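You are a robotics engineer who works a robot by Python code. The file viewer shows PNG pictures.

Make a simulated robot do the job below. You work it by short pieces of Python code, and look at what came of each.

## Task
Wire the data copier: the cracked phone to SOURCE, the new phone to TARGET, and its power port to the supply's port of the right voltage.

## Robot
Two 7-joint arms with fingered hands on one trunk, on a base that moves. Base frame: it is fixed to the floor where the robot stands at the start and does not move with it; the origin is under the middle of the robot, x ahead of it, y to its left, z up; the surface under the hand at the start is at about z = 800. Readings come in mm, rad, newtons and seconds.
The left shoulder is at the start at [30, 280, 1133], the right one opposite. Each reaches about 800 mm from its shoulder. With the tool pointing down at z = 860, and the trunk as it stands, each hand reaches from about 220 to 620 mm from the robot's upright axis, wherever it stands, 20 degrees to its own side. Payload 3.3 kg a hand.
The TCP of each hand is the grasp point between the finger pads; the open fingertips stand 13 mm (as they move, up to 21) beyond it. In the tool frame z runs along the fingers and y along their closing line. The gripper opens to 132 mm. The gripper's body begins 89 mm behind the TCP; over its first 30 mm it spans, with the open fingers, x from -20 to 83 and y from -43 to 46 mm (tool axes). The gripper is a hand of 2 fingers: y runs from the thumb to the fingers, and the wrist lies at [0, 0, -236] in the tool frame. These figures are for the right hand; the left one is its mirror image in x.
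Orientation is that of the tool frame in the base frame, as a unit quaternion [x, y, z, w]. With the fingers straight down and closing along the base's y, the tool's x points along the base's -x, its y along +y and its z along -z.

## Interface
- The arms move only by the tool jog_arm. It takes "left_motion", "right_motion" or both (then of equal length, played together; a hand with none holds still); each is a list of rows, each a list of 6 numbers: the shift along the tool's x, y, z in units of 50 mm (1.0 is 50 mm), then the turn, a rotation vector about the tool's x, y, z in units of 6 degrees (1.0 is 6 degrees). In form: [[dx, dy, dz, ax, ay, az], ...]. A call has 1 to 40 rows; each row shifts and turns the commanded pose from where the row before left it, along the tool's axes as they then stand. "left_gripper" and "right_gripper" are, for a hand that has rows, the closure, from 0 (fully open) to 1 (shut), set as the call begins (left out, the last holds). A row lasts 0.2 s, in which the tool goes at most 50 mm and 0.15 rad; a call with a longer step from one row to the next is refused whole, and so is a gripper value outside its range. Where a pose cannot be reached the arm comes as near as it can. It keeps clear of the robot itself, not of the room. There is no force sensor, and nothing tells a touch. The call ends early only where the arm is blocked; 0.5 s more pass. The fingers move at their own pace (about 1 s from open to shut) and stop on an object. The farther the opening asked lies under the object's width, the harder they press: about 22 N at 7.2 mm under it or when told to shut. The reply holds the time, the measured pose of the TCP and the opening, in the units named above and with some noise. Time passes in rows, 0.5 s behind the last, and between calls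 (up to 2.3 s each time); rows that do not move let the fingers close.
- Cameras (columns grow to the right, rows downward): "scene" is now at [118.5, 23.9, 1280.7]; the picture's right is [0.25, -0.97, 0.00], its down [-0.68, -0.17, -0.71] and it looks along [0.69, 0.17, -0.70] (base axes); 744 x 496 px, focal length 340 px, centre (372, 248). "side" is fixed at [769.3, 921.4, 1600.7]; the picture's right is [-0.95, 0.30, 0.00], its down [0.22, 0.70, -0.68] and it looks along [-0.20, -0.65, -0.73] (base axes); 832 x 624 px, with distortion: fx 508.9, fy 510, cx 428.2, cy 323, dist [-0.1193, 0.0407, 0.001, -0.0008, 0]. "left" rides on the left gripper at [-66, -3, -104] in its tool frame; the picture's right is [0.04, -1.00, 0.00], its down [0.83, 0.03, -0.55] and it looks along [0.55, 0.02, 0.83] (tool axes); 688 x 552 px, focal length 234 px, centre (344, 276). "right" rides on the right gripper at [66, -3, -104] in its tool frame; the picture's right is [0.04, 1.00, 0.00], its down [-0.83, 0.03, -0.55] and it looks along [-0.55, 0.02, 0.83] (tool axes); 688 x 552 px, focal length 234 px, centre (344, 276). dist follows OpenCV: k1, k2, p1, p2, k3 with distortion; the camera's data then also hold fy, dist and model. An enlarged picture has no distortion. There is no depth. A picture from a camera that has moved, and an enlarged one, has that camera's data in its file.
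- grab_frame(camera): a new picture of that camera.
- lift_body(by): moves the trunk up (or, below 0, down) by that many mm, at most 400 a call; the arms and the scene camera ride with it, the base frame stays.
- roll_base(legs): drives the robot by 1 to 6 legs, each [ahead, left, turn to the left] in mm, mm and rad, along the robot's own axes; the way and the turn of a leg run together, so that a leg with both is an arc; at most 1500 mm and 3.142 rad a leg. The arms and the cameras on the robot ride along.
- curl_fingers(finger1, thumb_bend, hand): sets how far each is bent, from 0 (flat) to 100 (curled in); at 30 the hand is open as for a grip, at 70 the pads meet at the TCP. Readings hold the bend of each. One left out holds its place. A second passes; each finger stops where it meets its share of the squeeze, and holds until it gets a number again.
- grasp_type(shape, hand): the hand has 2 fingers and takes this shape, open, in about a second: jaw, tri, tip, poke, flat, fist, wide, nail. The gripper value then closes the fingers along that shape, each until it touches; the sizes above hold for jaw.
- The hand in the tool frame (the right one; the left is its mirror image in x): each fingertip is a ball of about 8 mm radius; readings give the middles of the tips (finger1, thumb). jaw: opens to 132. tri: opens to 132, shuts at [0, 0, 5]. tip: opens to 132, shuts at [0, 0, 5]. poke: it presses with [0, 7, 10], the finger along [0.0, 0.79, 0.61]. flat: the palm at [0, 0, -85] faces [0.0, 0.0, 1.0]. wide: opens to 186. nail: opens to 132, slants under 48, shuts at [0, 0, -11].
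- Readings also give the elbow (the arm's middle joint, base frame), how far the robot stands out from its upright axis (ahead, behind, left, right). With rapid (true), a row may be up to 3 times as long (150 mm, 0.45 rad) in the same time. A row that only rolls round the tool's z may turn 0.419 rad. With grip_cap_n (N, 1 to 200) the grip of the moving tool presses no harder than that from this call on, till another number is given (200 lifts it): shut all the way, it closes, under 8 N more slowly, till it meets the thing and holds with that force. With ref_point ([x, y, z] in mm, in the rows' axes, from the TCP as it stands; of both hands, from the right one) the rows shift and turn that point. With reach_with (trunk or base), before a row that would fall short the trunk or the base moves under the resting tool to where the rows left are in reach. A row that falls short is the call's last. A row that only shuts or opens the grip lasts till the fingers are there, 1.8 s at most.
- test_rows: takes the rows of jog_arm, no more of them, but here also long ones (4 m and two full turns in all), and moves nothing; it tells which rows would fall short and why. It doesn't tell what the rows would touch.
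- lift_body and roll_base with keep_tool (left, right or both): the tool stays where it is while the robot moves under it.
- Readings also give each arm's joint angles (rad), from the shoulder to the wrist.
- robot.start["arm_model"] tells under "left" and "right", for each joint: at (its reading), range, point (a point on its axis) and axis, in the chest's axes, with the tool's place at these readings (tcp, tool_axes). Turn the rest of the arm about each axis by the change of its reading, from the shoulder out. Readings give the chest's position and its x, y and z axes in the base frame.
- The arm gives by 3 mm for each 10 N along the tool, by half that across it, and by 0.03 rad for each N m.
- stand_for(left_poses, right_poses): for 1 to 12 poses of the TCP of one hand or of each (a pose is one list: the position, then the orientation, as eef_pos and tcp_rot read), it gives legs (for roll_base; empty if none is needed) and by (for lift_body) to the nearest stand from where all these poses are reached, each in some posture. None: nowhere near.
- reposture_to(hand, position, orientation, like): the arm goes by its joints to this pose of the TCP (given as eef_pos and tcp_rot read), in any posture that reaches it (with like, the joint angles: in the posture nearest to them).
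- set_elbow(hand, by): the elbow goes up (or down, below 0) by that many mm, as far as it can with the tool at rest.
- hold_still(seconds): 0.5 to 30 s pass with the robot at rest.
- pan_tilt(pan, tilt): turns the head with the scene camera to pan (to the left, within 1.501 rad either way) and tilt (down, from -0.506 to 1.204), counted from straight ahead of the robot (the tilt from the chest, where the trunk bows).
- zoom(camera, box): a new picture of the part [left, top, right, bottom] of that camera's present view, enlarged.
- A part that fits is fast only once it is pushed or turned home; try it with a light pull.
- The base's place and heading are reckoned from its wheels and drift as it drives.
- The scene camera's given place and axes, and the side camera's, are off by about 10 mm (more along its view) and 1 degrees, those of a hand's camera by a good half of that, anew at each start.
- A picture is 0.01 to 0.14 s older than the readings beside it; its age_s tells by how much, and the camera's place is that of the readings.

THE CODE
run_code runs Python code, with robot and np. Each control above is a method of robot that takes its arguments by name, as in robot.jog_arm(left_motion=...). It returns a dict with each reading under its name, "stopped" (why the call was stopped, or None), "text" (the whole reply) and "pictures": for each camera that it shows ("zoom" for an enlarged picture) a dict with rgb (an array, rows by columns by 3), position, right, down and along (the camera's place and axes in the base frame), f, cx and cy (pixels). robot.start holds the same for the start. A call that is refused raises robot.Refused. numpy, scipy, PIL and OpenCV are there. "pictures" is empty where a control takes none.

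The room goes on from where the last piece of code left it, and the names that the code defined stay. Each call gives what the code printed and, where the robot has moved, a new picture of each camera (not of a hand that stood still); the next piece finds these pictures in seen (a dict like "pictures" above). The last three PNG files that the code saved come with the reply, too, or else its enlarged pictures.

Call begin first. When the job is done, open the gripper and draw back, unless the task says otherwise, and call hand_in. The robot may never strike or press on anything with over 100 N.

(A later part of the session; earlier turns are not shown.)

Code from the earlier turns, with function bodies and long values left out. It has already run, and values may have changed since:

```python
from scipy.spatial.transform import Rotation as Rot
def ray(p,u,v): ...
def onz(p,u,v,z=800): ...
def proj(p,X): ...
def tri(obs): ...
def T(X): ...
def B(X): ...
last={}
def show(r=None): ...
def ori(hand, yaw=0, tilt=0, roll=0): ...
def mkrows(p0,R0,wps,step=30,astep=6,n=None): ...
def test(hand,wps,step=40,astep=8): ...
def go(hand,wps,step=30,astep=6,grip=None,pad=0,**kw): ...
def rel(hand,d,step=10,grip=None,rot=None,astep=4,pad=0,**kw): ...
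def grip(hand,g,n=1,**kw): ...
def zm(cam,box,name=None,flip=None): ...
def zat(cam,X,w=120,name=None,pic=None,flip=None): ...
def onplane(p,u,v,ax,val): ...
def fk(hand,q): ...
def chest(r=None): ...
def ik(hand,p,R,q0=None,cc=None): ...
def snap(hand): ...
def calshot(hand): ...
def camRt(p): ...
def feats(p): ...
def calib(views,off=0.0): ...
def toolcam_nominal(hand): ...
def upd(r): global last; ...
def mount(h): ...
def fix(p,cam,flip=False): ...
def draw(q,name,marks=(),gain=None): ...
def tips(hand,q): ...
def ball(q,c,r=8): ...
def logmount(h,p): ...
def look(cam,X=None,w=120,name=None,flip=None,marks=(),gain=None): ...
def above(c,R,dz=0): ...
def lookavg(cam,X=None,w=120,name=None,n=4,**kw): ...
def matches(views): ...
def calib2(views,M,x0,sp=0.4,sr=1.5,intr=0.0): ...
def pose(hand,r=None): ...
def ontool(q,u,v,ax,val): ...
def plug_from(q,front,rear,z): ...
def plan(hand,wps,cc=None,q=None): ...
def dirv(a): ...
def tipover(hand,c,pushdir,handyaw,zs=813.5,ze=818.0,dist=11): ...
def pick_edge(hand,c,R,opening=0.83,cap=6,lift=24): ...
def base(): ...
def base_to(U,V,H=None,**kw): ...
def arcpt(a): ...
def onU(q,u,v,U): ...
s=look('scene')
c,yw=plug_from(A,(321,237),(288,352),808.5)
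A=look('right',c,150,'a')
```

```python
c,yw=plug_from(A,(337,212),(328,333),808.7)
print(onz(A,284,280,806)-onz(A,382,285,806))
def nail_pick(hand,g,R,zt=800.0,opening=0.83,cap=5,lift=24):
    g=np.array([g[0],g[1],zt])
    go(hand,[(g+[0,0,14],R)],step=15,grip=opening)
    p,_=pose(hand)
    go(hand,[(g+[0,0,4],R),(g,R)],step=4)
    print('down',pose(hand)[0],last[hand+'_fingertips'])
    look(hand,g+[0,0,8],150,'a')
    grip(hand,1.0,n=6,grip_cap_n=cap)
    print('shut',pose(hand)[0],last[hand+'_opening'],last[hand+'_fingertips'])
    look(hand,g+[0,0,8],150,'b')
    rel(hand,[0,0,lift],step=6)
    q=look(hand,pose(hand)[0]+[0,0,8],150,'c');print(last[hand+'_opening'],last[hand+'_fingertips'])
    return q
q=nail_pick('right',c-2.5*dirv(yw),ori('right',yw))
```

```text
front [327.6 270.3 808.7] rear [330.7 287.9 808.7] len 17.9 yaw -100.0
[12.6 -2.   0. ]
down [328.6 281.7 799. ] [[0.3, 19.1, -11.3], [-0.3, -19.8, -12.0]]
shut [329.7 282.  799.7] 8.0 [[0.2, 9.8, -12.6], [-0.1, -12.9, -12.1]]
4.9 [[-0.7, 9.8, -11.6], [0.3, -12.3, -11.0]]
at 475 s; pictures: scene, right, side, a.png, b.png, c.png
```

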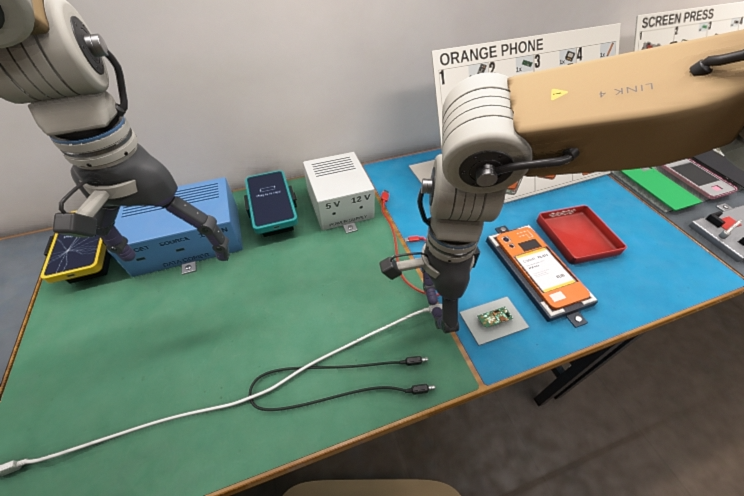

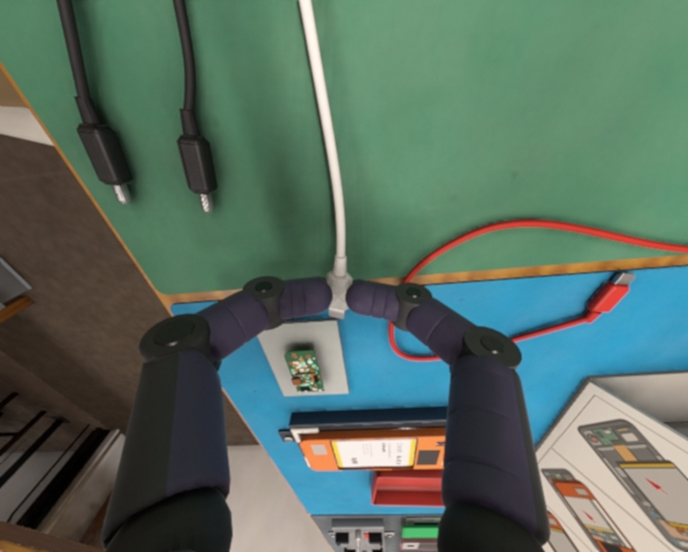

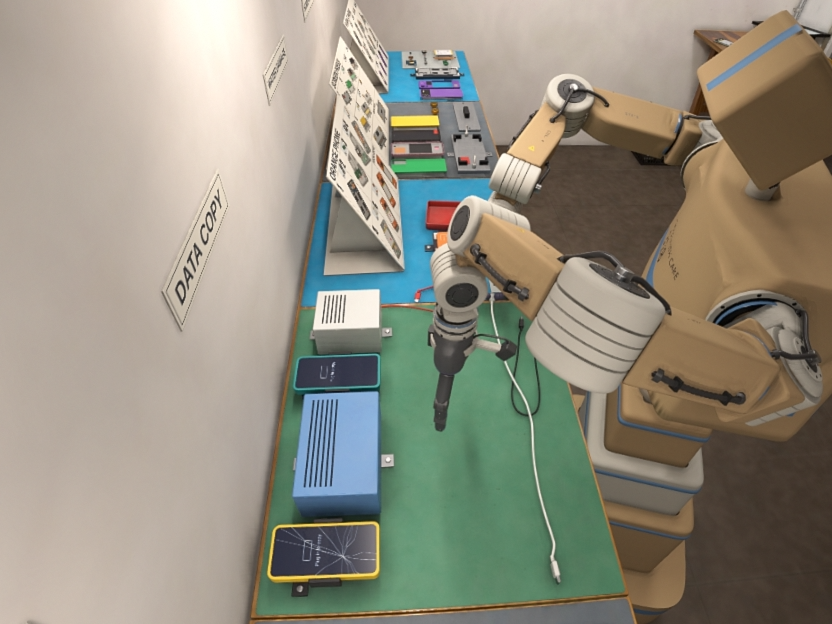

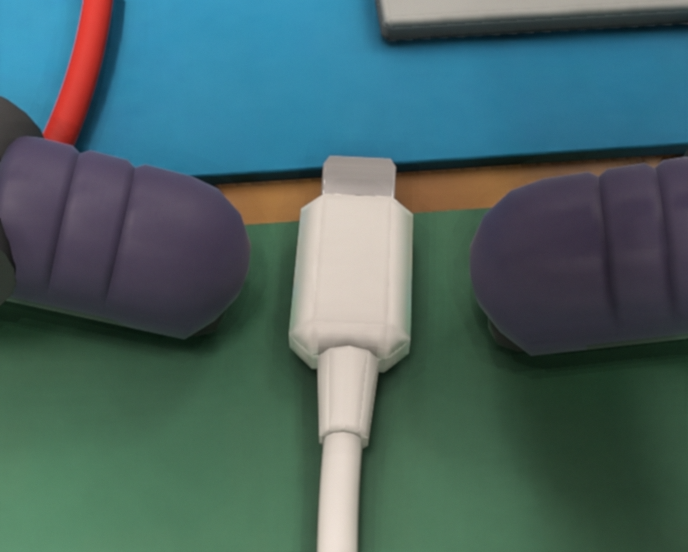

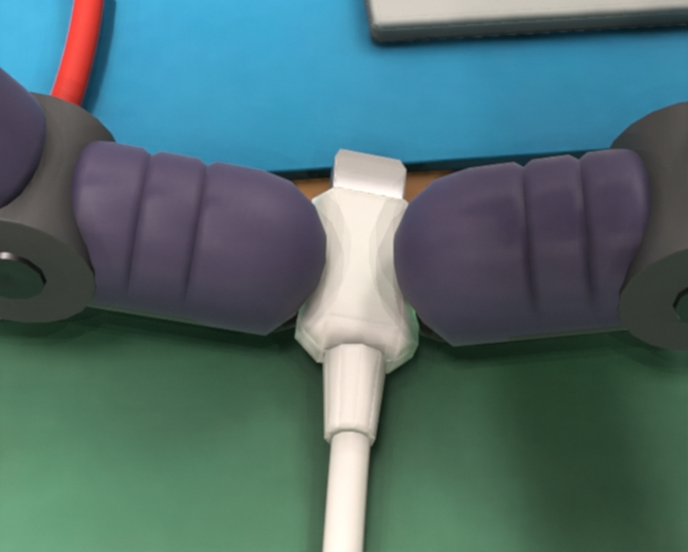

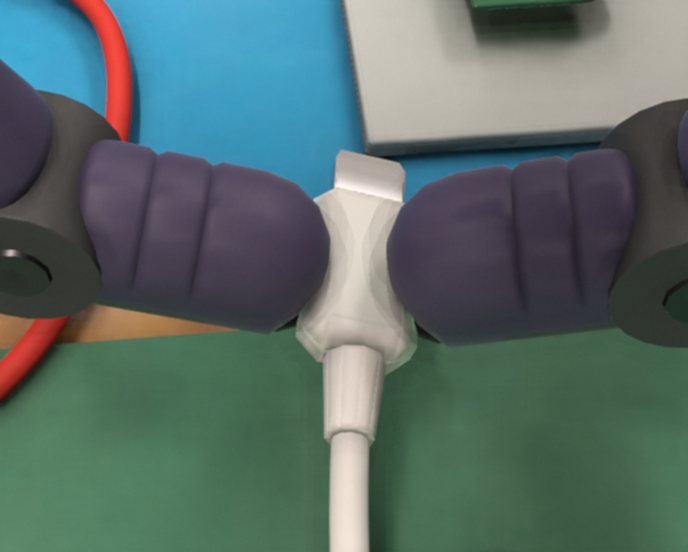

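```python
go('right',[([370,320,860],ori('right',-70)),([420,370,870],ori('right',-20))],step=15,astep=5)
go('left',[([400,680,1000],ori('left',-20))],step=30)
base_to(-10,545,0,keep_tool='right')
base_to(25,565,12,keep_tool='right')
show()
test('right',[([500,477,860],ori('right',0)),([568,477,836],ori('right',-1))])
look('right',pose('right')[0]+[0,0,8],150,'a');
```

```text
NOTE ["right hand out of reach, approached as far as the arm can: row 12 (row 12: the arm would meet the robot's body; short by 7.0 mm and 0.087 rad)"]
base [-10.9 541.1  -0. ]
base [ 27.9 571.3  12.1]
left T [ 289.4  927.  1000.1] x [0.978, 0.207, 0.002] z [0.002, 0.0, -1.0] open 105.0 q [2.459, 0.74, -2.108, 2.136, -1.318, 0.546, 1.3] elb [ 118.7 1056.2 1328.3]
right T [389.5 340.7 865.1] x [-0.66, 0.751, -0.002] z [0.004, 0.001, -1.0] open 4.4 q [2.119, 0.768, -2.231, 2.279, -1.122, 0.087, 2.471] elb [ 353.4  157.8 1255.6]
t 488.6 base [ 27.9 571.3] 12.14 chest [  39.1  570.5 1161.2] travel [-443.0, 318.0]
every row is in reach
right fingertips at the last pose, as now bent (base frame): [[669.0, 335.0, 846.0], [663.0, 314.0, 847.0]]
at 489 s; pictures: scene, right, left, side, a.png
```

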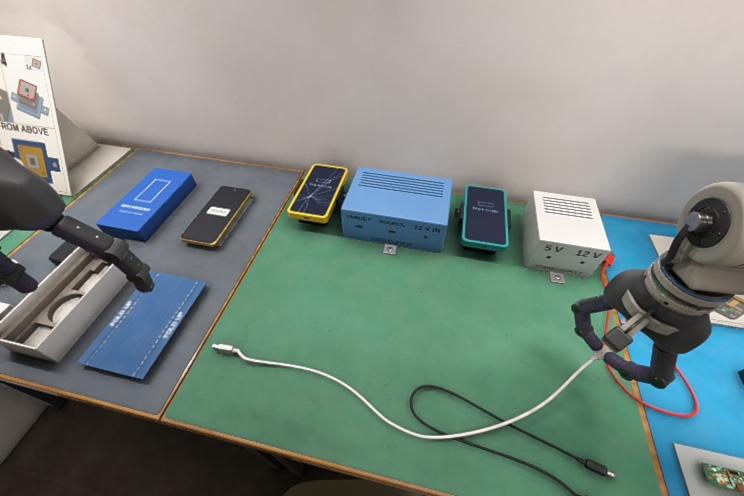

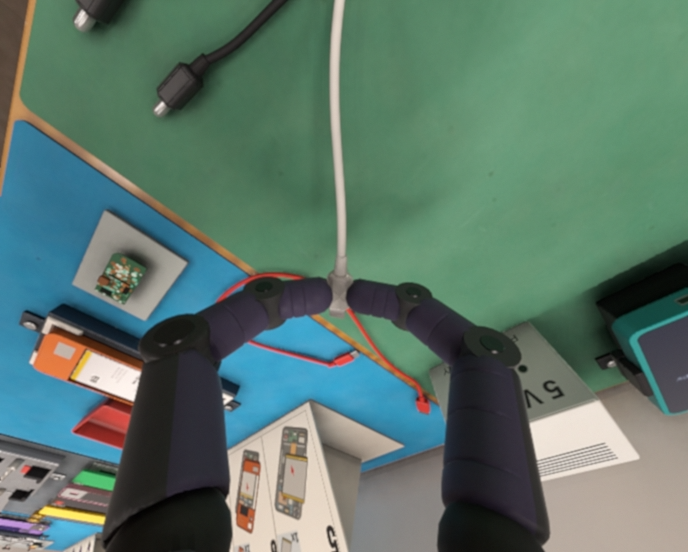

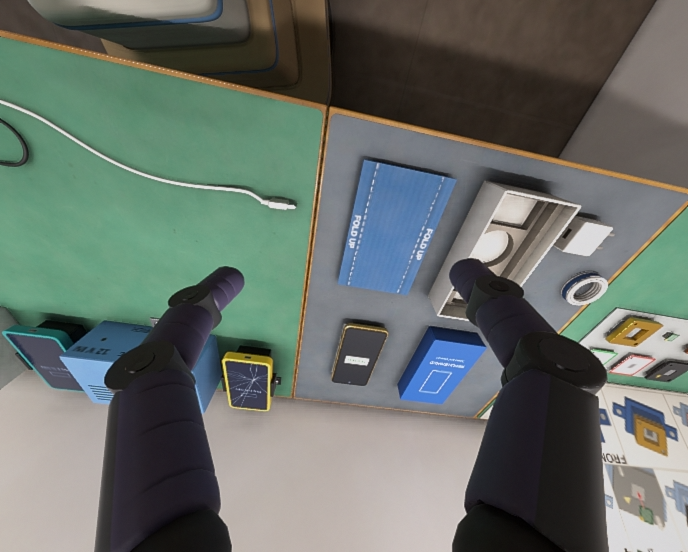

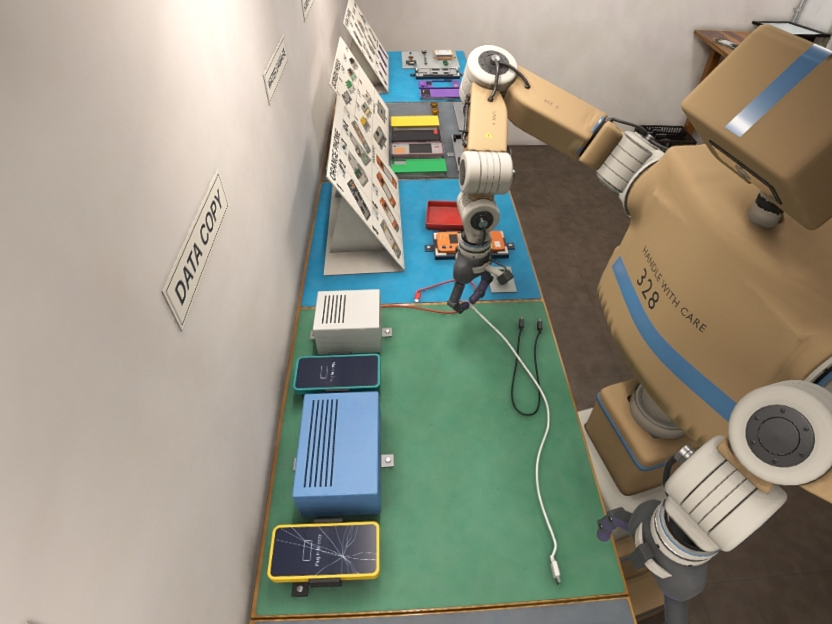

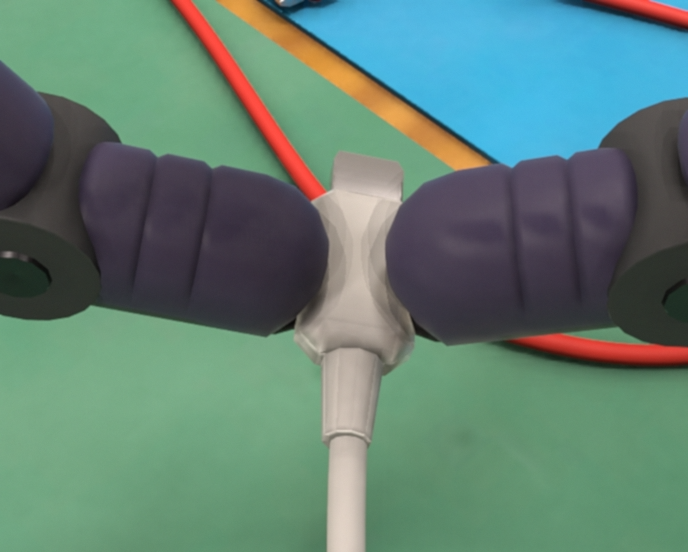

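```python
go('right',[([470,440,865],ori('right',-10)),([525,477,838],ori('right',-1.2))],step=15,astep=5)
wp=[([420,760,920],ori('left',-40,20)),([495,605,870],ori('left',-65,43)),([495,605,828],ori('left',-65,43))]
test('left',wp)
go('left',wp,step=25,grip=0.55)
show()
pR=pose('right')[0]
L=look('left',pR+[25,0,5],110,'a')
Rr=look('right',pR+[25,0,5],150,'b')
```

```text
every row is in reach
left fingertips at the last pose, as now bent (base frame): [[569.0, 452.0, 824.0], [689.0, 475.0, 824.0]]
left T [496.  607.  829.8] x [0.307, -0.662, 0.684] z [0.294, -0.617, -0.73] open 60.3 q [1.625, 0.15, -2.084, 1.407, -0.309, 0.108, 0.016] elb [ 277.9  924.5 1147.4]
right T [523.6 476.4 838. ] x [-1.0, 0.022, 0.002] z [-0.002, -0.0, -1.0] open 4.3 q [1.895, 0.185, -2.225, 1.342, -1.042, 0.403, 1.4] elb [ 392.8  324.9 1224.1]
t 497.5 base [ 27.9 571.3] 12.03 chest [  39.8  569.8 1156.6] travel [-443.0, 318.0]
at 498 s; pictures: scene, right, left, side, a.png, b.png
```

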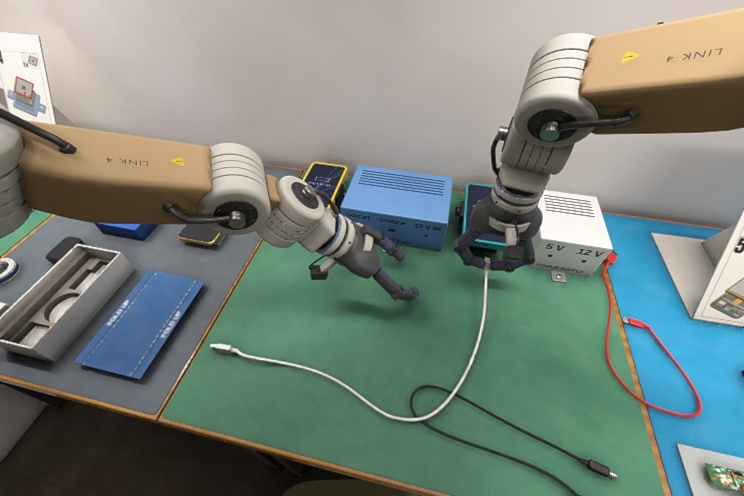

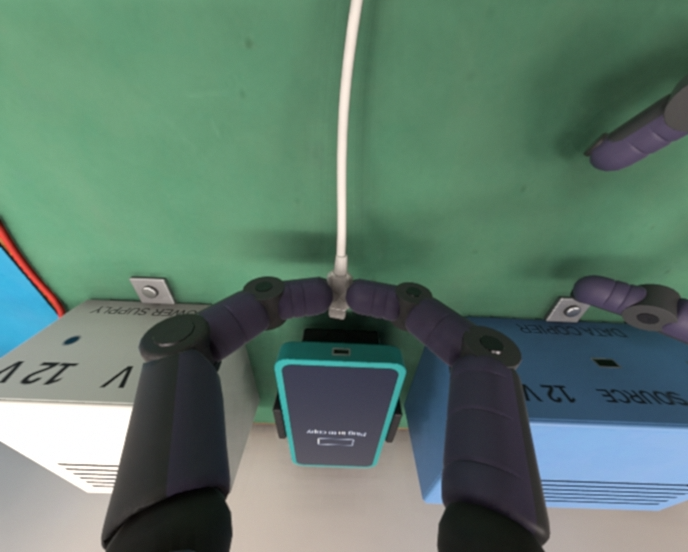

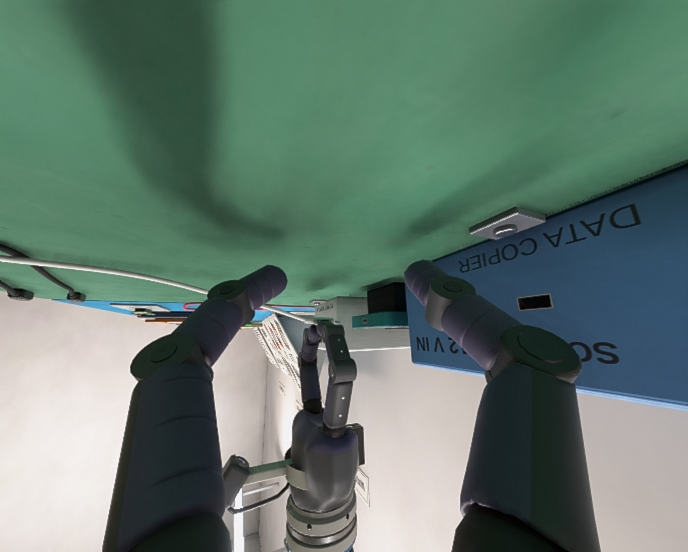

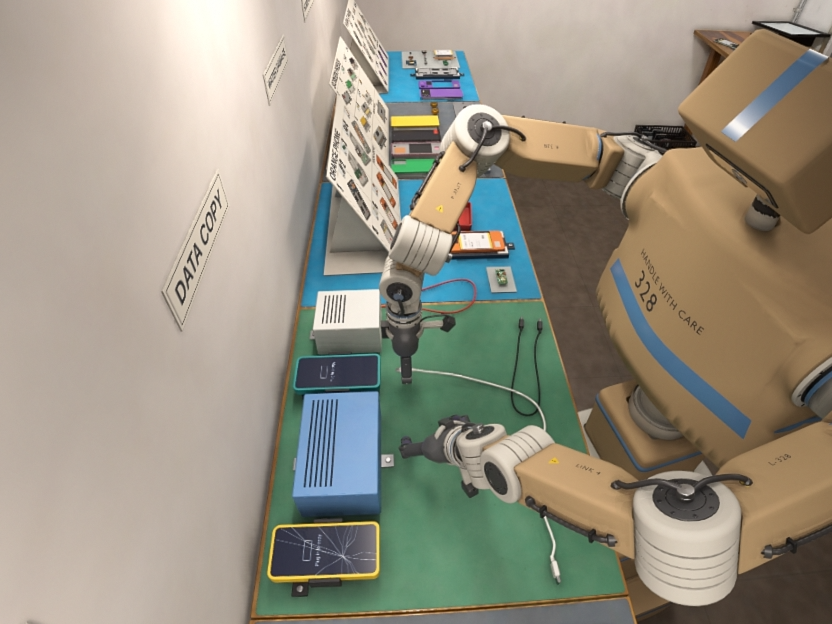

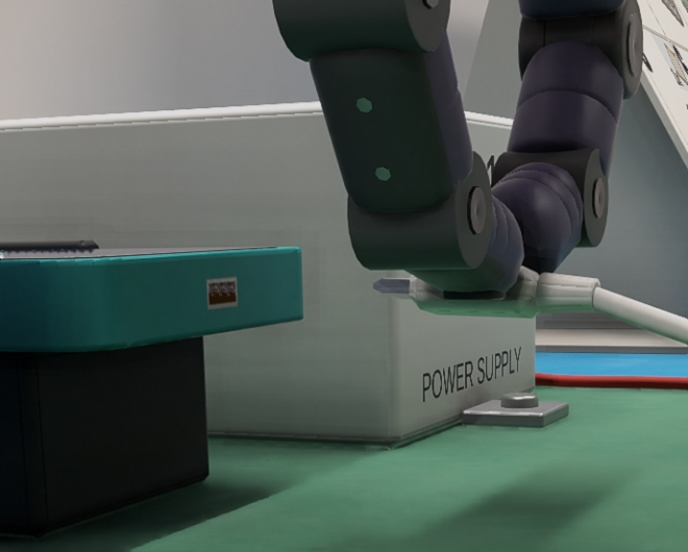

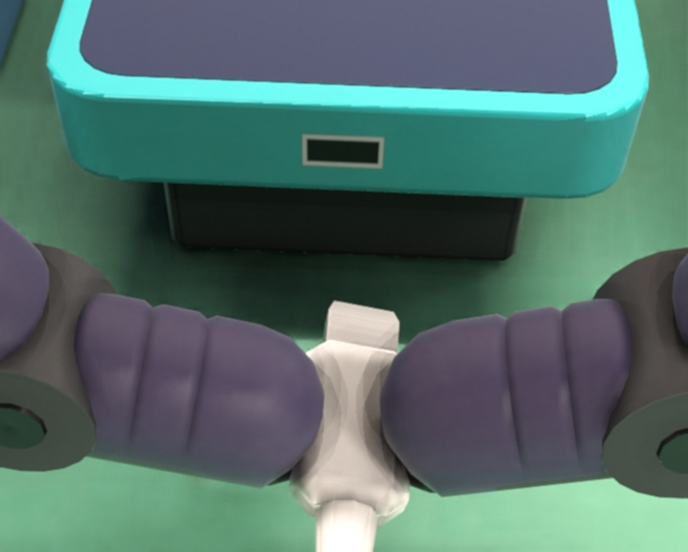

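```python
L=look('left',pR+[0,0,5],64,'a',gain=0.8)
Rr=look('right',pR+[-2,0,5],120,'b',gain=1.6)
print(L['position'],Rr['position'])
```

```text
[450.8 711.  851.5] [456.9 478.3 935.2]
at 498 s; pictures: a.png, b.png
```

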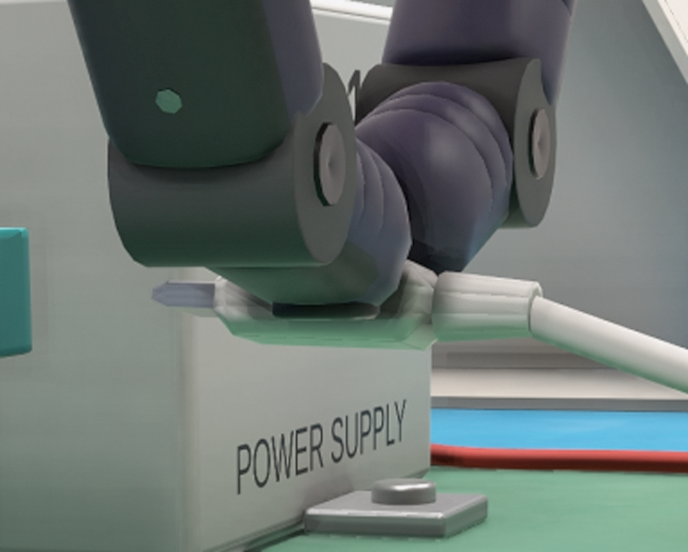

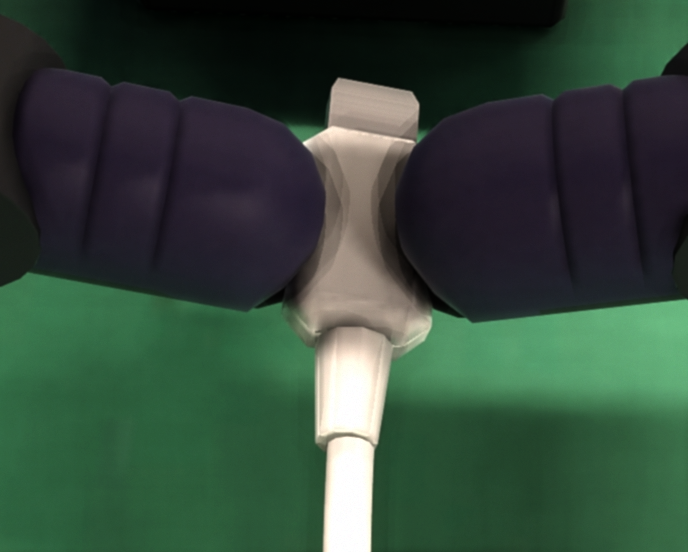

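```python
def axis_from(qa,ta,ra,qb,tb,rb):
    t,e1=tri([(qa,*ta),(qb,*tb)]); r,e2=tri([(qa,*ra),(qb,*rb)]); d=t-r; Ln=np.linalg.norm(d); d/=Ln
    print('tip',np.round(t,2).tolist(),'rear',np.round(r,1),'len',round(Ln,1),'yaw',round(np.degrees(np.arctan2(d[1],d[0])),1),'pitch',round(np.degrees(np.arcsin(d[2])),1),'res',np.round([e1[0],e2[0]],2).tolist())
    return t,d
def edge_dir(q,a,b,d):
    n=np.cross(ray(q,*a)[1],ray(q,*b)[1]); y=np.cross(n,d); y/=np.linalg.norm(y)
    if y@np.cross([0,0,1],d)<0: y=-y
    return y
t,d=axis_from(Rr,(375,88),(347,442),L,(163,293),(536,308))
for a,b in [((338,78),(412,91)),((328,127),(416,141)),((284,308),(431,324))]:
    y=edge_dir(Rr,a,b,d); print('roll',np.degrees(np.arcsin(y[2])).round(1))
print(Rr['toolR'].T@(t-Rr['toolp']))
```

```text
tip [544.89, 475.5, 841.11] rear [507.3 477.3 839.7] len 37.7 yaw -2.8 pitch 2.2 res [0.58, 0.91]
roll 9.4
roll 8.4
roll 4.4
[-20.1  -2.2  -3.8]
at 498 s; pictures: none, as the robot has not moved
```

```python
def frame(d,y):
    d=d/np.linalg.norm(d); y=y-d*(y@d); y/=np.linalg.norm(y); return np.column_stack([d,y,np.cross(d,y)])
def eul(yaw,pitch,roll): return Rot.from_euler('ZYX',[yaw,-pitch,roll],degrees=True).as_matrix()
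HELD={}
def set_held(hand,q,t,F):
    HELD[hand]=(q['toolR'].T@(t-q['toolp']),q['toolR'].T@F)
def tool_for(hand,tip,F):
    tt,FF=HELD[hand]; R=F@FF.T; return np.array(tip)-R@tt,R
set_held('right',Rr,t,eul(-2.8,2.2,8))
X,e=tri([(look('right',pR+[25,0,5],150),343.5,150.5),(look('left',pR+[25,0,5],110),221.5,292.5)]); print('port',X,e)
PG=X; FP=eul(-1.2,0,0)
wp=[tool_for('right',PG-FP[:,0]*14,FP),tool_for('right',PG-FP[:,0]*6,FP)]
test('right',wp+[tool_for('right',PG+FP[:,0]*12,FP)])
```

```text
port [573.9 478.4 840.3] [0.9 0.9]
every row is in reach
right fingertips at the last pose, as now bent (base frame): [[668.0, 338.0, 846.0], [663.0, 317.0, 850.0]]
at 498 s; pictures: scene, side, 687_zoom.png, 689_zoom.png
```

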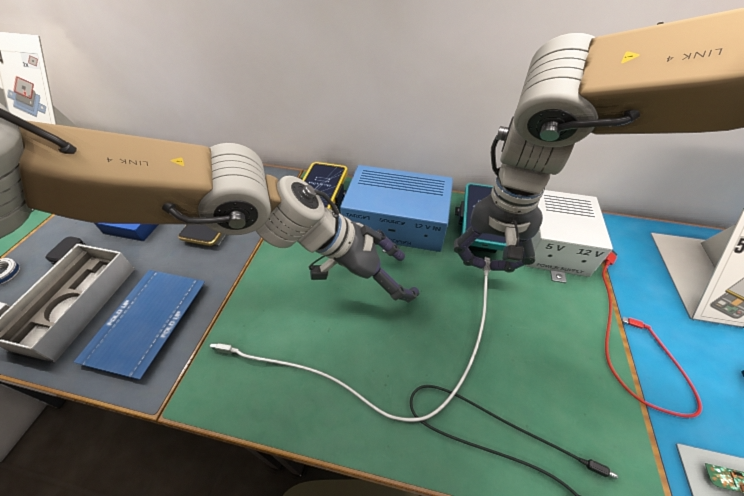

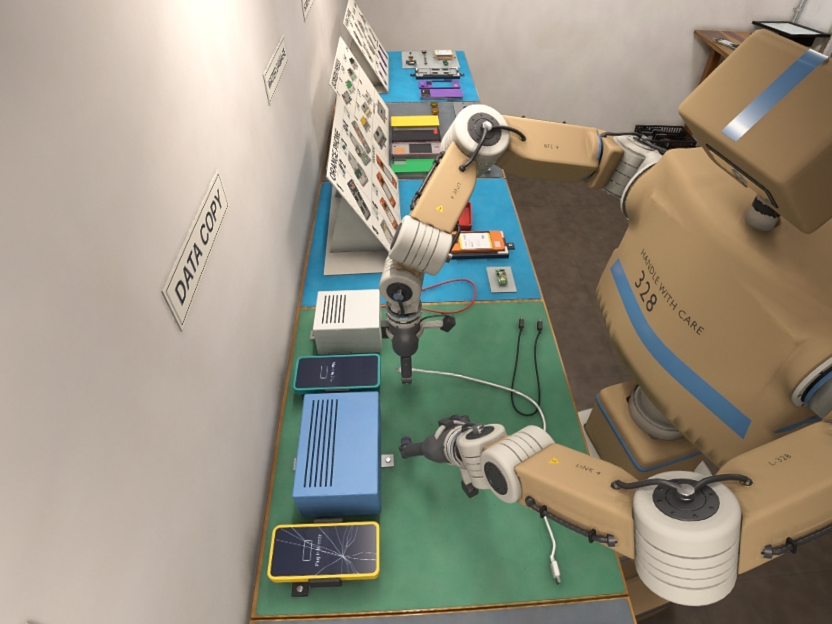

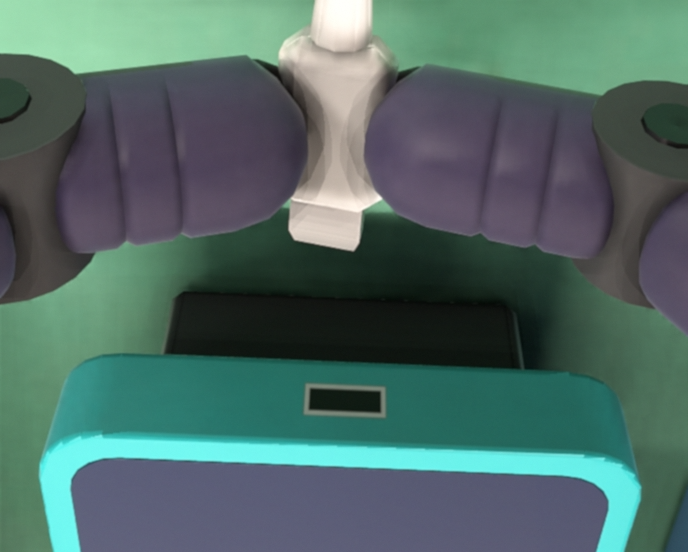

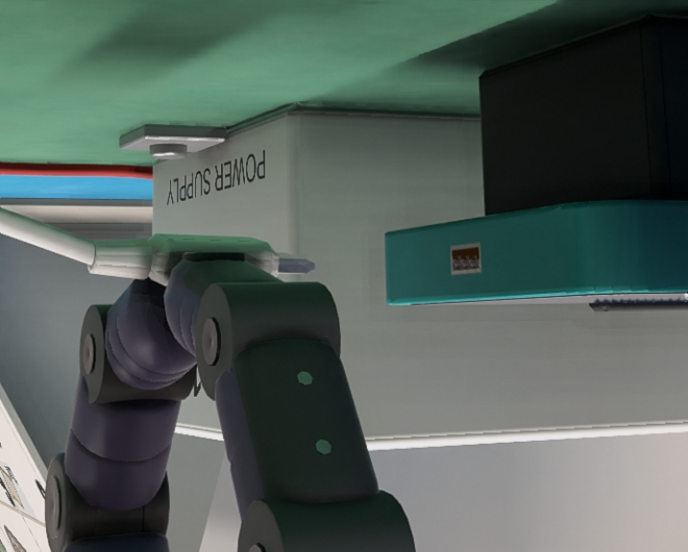

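```python
go('right',wp,step=5,astep=2)
def two(hold,X,wh=110,wo=60,gain=None):
    other='left' if hold=='right' else 'right'
    a=look(hold,X,wh,'a',gain=gain); b=look(other,X,wo,'b',gain=0.8)
    tt,FF=HELD[hold]; print('tip by readings',np.round(a['toolp']+a['toolR']@tt,2).tolist())
    return a,b
Rr,L=two('right',PG-[8,0,0])
```

```text
tip by readings [567.8, 477.74, 839.58]
at 500 s; pictures: scene, right, side, a.png, b.png
```

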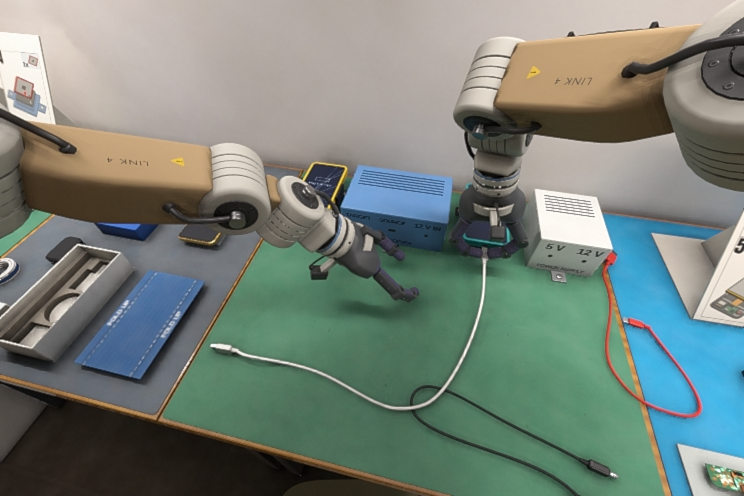

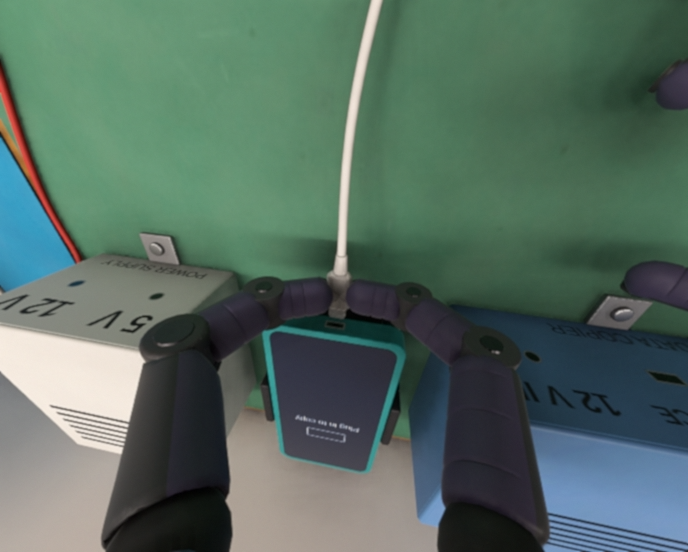

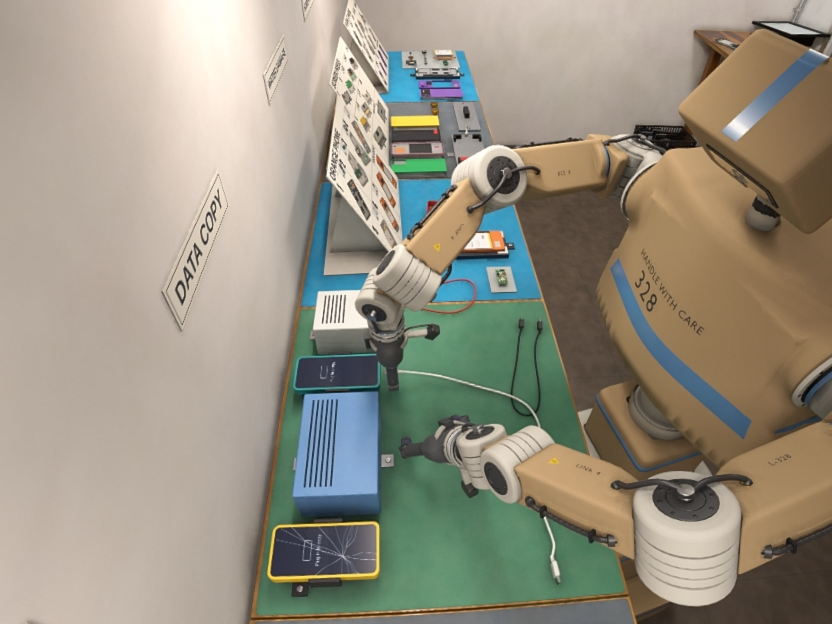

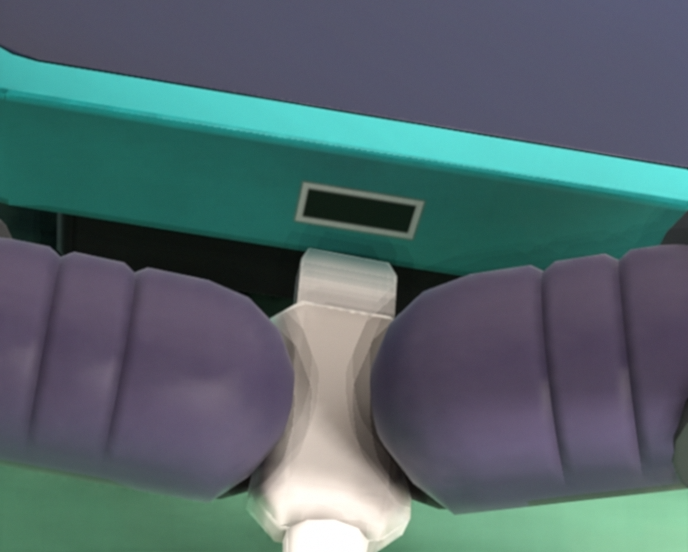

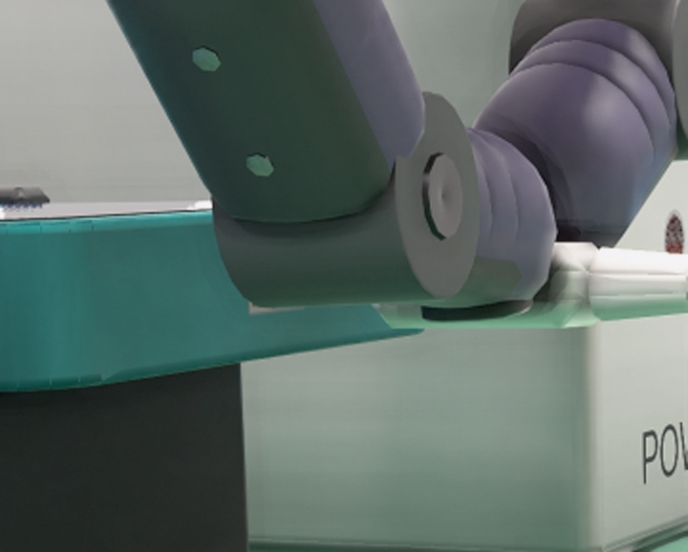

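```python
wp=[([485,600,828],ori('left',-58,58))]
test('left',wp); go('left',wp,step=10,astep=4)
Rr,L=two('right',PG-[8,0,0]); print(L['position'])
```

```text
every row is in reach
left fingertips at the last pose, as now bent (base frame): [[581.0, 446.0, 825.0], [654.0, 470.0, 825.0]]
tip by readings [567.2, 479.11, 841.38]
[427.2 701.7 820.9]
at 501 s; pictures: scene, left, side, a.png, b.png
```

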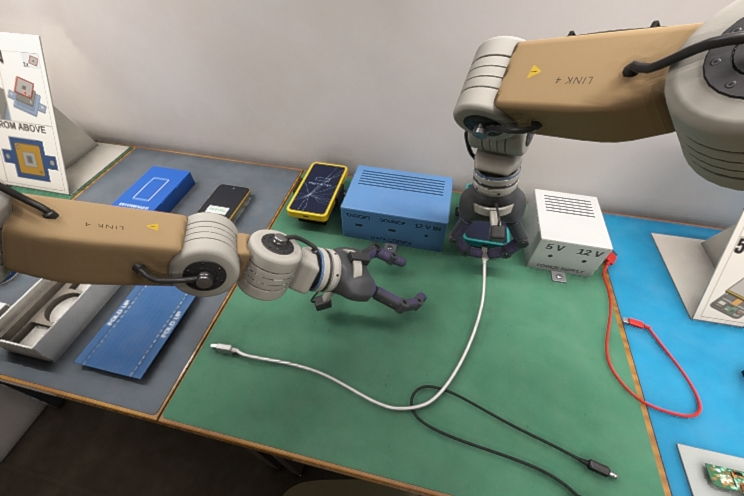

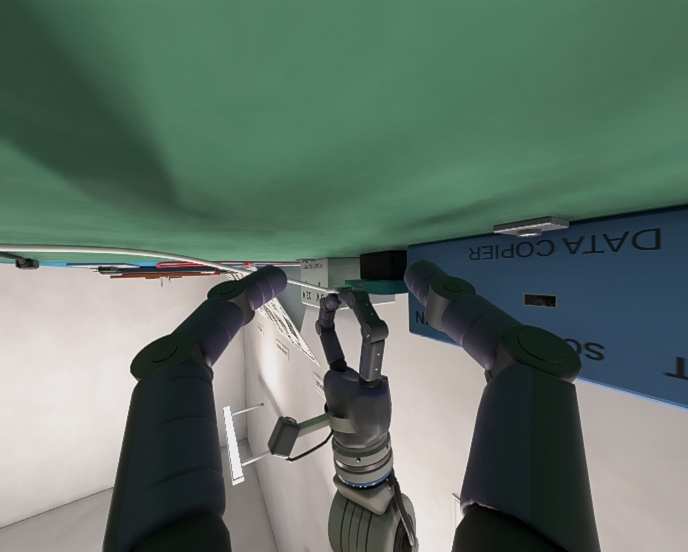

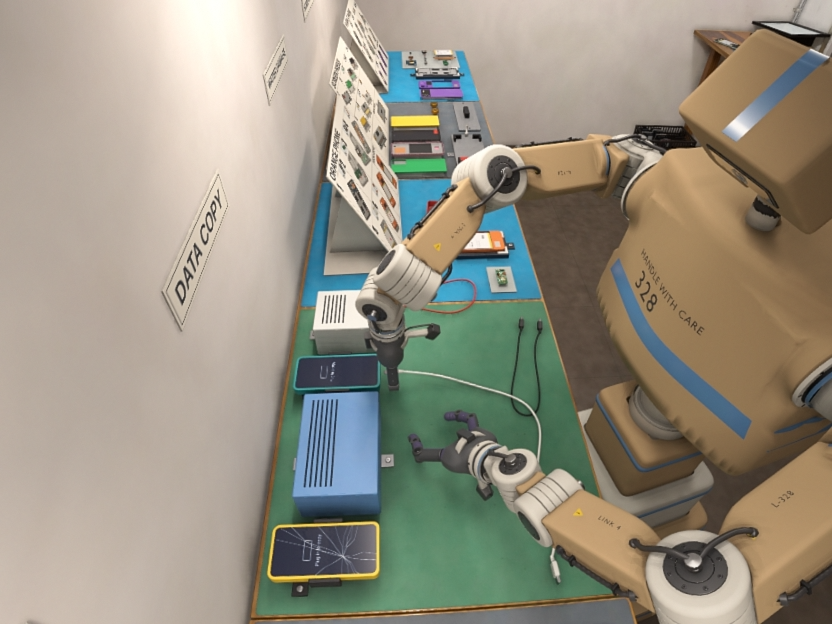

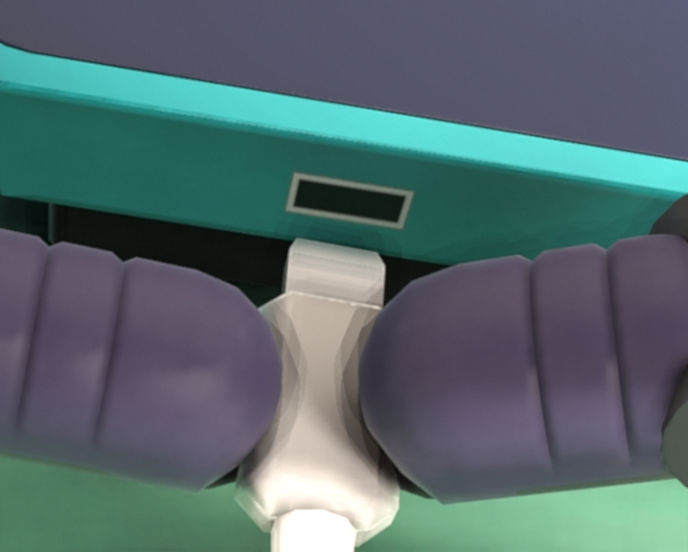

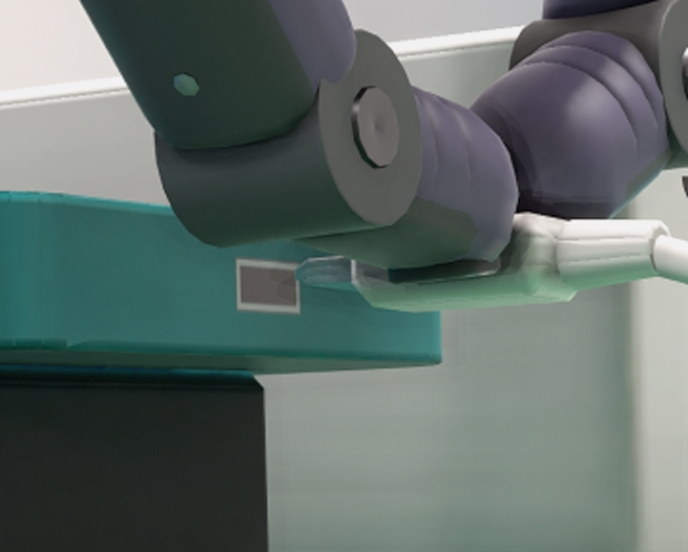

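```python
def pin(q,uv,X):
    o,d=ray(q,*uv); q=dict(q); v=X-o; q['position']=o+(v-d*(v@d)); return q
def offset(qa,pa,ta,qb,pb,tb,X,F,ra=None,rb=None):
    a=pin(qa,pa,X); b=pin(qb,pb,X); t,e=tri([(a,*ta),(b,*tb)]); o=F.T@(t-X)
    print('tip in port frame (fwd,left,up)',np.round(o,2).tolist(),'res',np.round(e,2).tolist())
    if ra: axis_from(a,ta,ra,b,tb,rb)
    return o
o=offset(Rr,(350.5,200.5),(337,249),L,(268,285.5),(315,273),PG,FP)
print(onU(pin(L,(268,285.5),PG),662,251,PG[0]-43.5),)
o_,d_=ray(pin(L,(268,285.5),PG),662,251); print(o_+d_*(PG[1]+0.8-o_[1])/d_[1])
```

```text
tip in port frame (fwd,left,up) [-6.44, 1.04, 0.74] res [0.08, 0.08]
[530.4 478.8 840.8]
[530.2 479.2 840.7]
at 501 s; pictures: none, as the robot has not moved
```

```python
rel('right',FP@[4.9,-1.04,-0.74],step=2)
Rr,L=two('right',PG-[4,0,0])
```

```text
tip by readings [572.33, 476.44, 839.36]
at 502 s; pictures: scene, right, side, a.png, b.png
```

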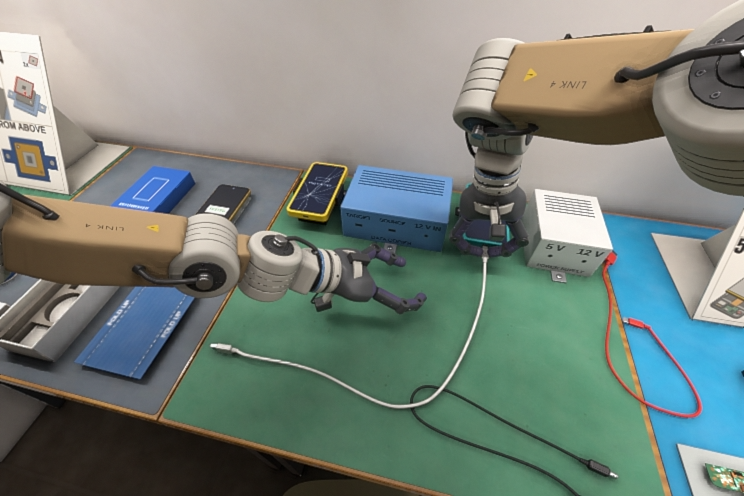

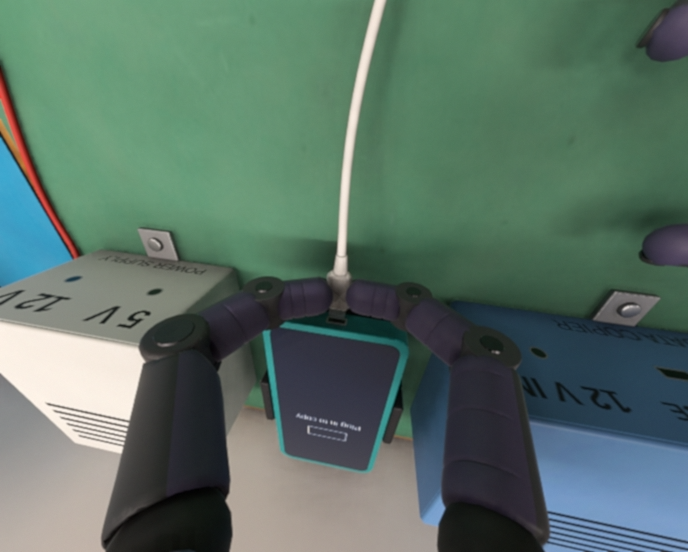

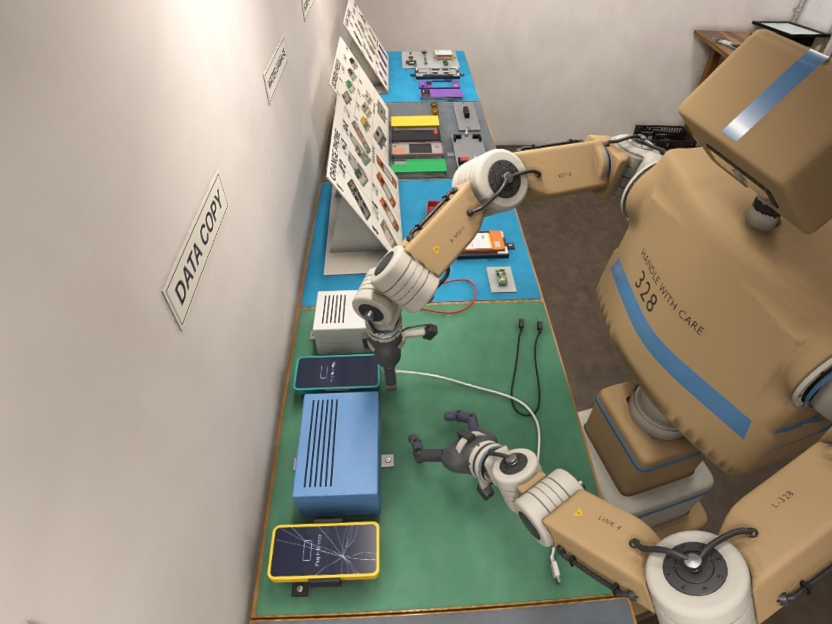

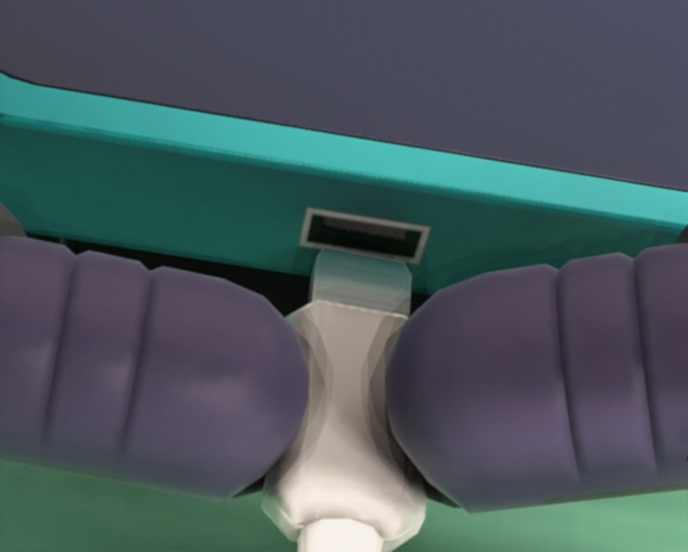

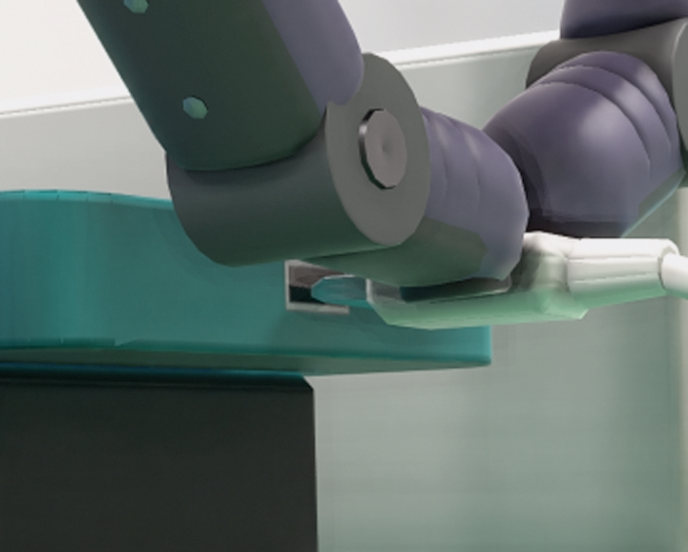

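```python
o=offset(Rr,(366,235.5),(364,259),L,(317,286),(330,292),PG,FP)
rel('right',FP@[0.5,-o[1],-o[2]],step=2)
rel('right',FP@[-o[0]+2.5,0,0],step=1.5)
Rr,L=two('right',PG-[4,0,0])
```

```text
tip in port frame (fwd,left,up) [-1.75, 0.0, -0.8] res [0.19, 0.19]
tip by readings [578.24, 477.21, 842.2]
at 504 s; pictures: scene, right, side, a.png, b.png
```

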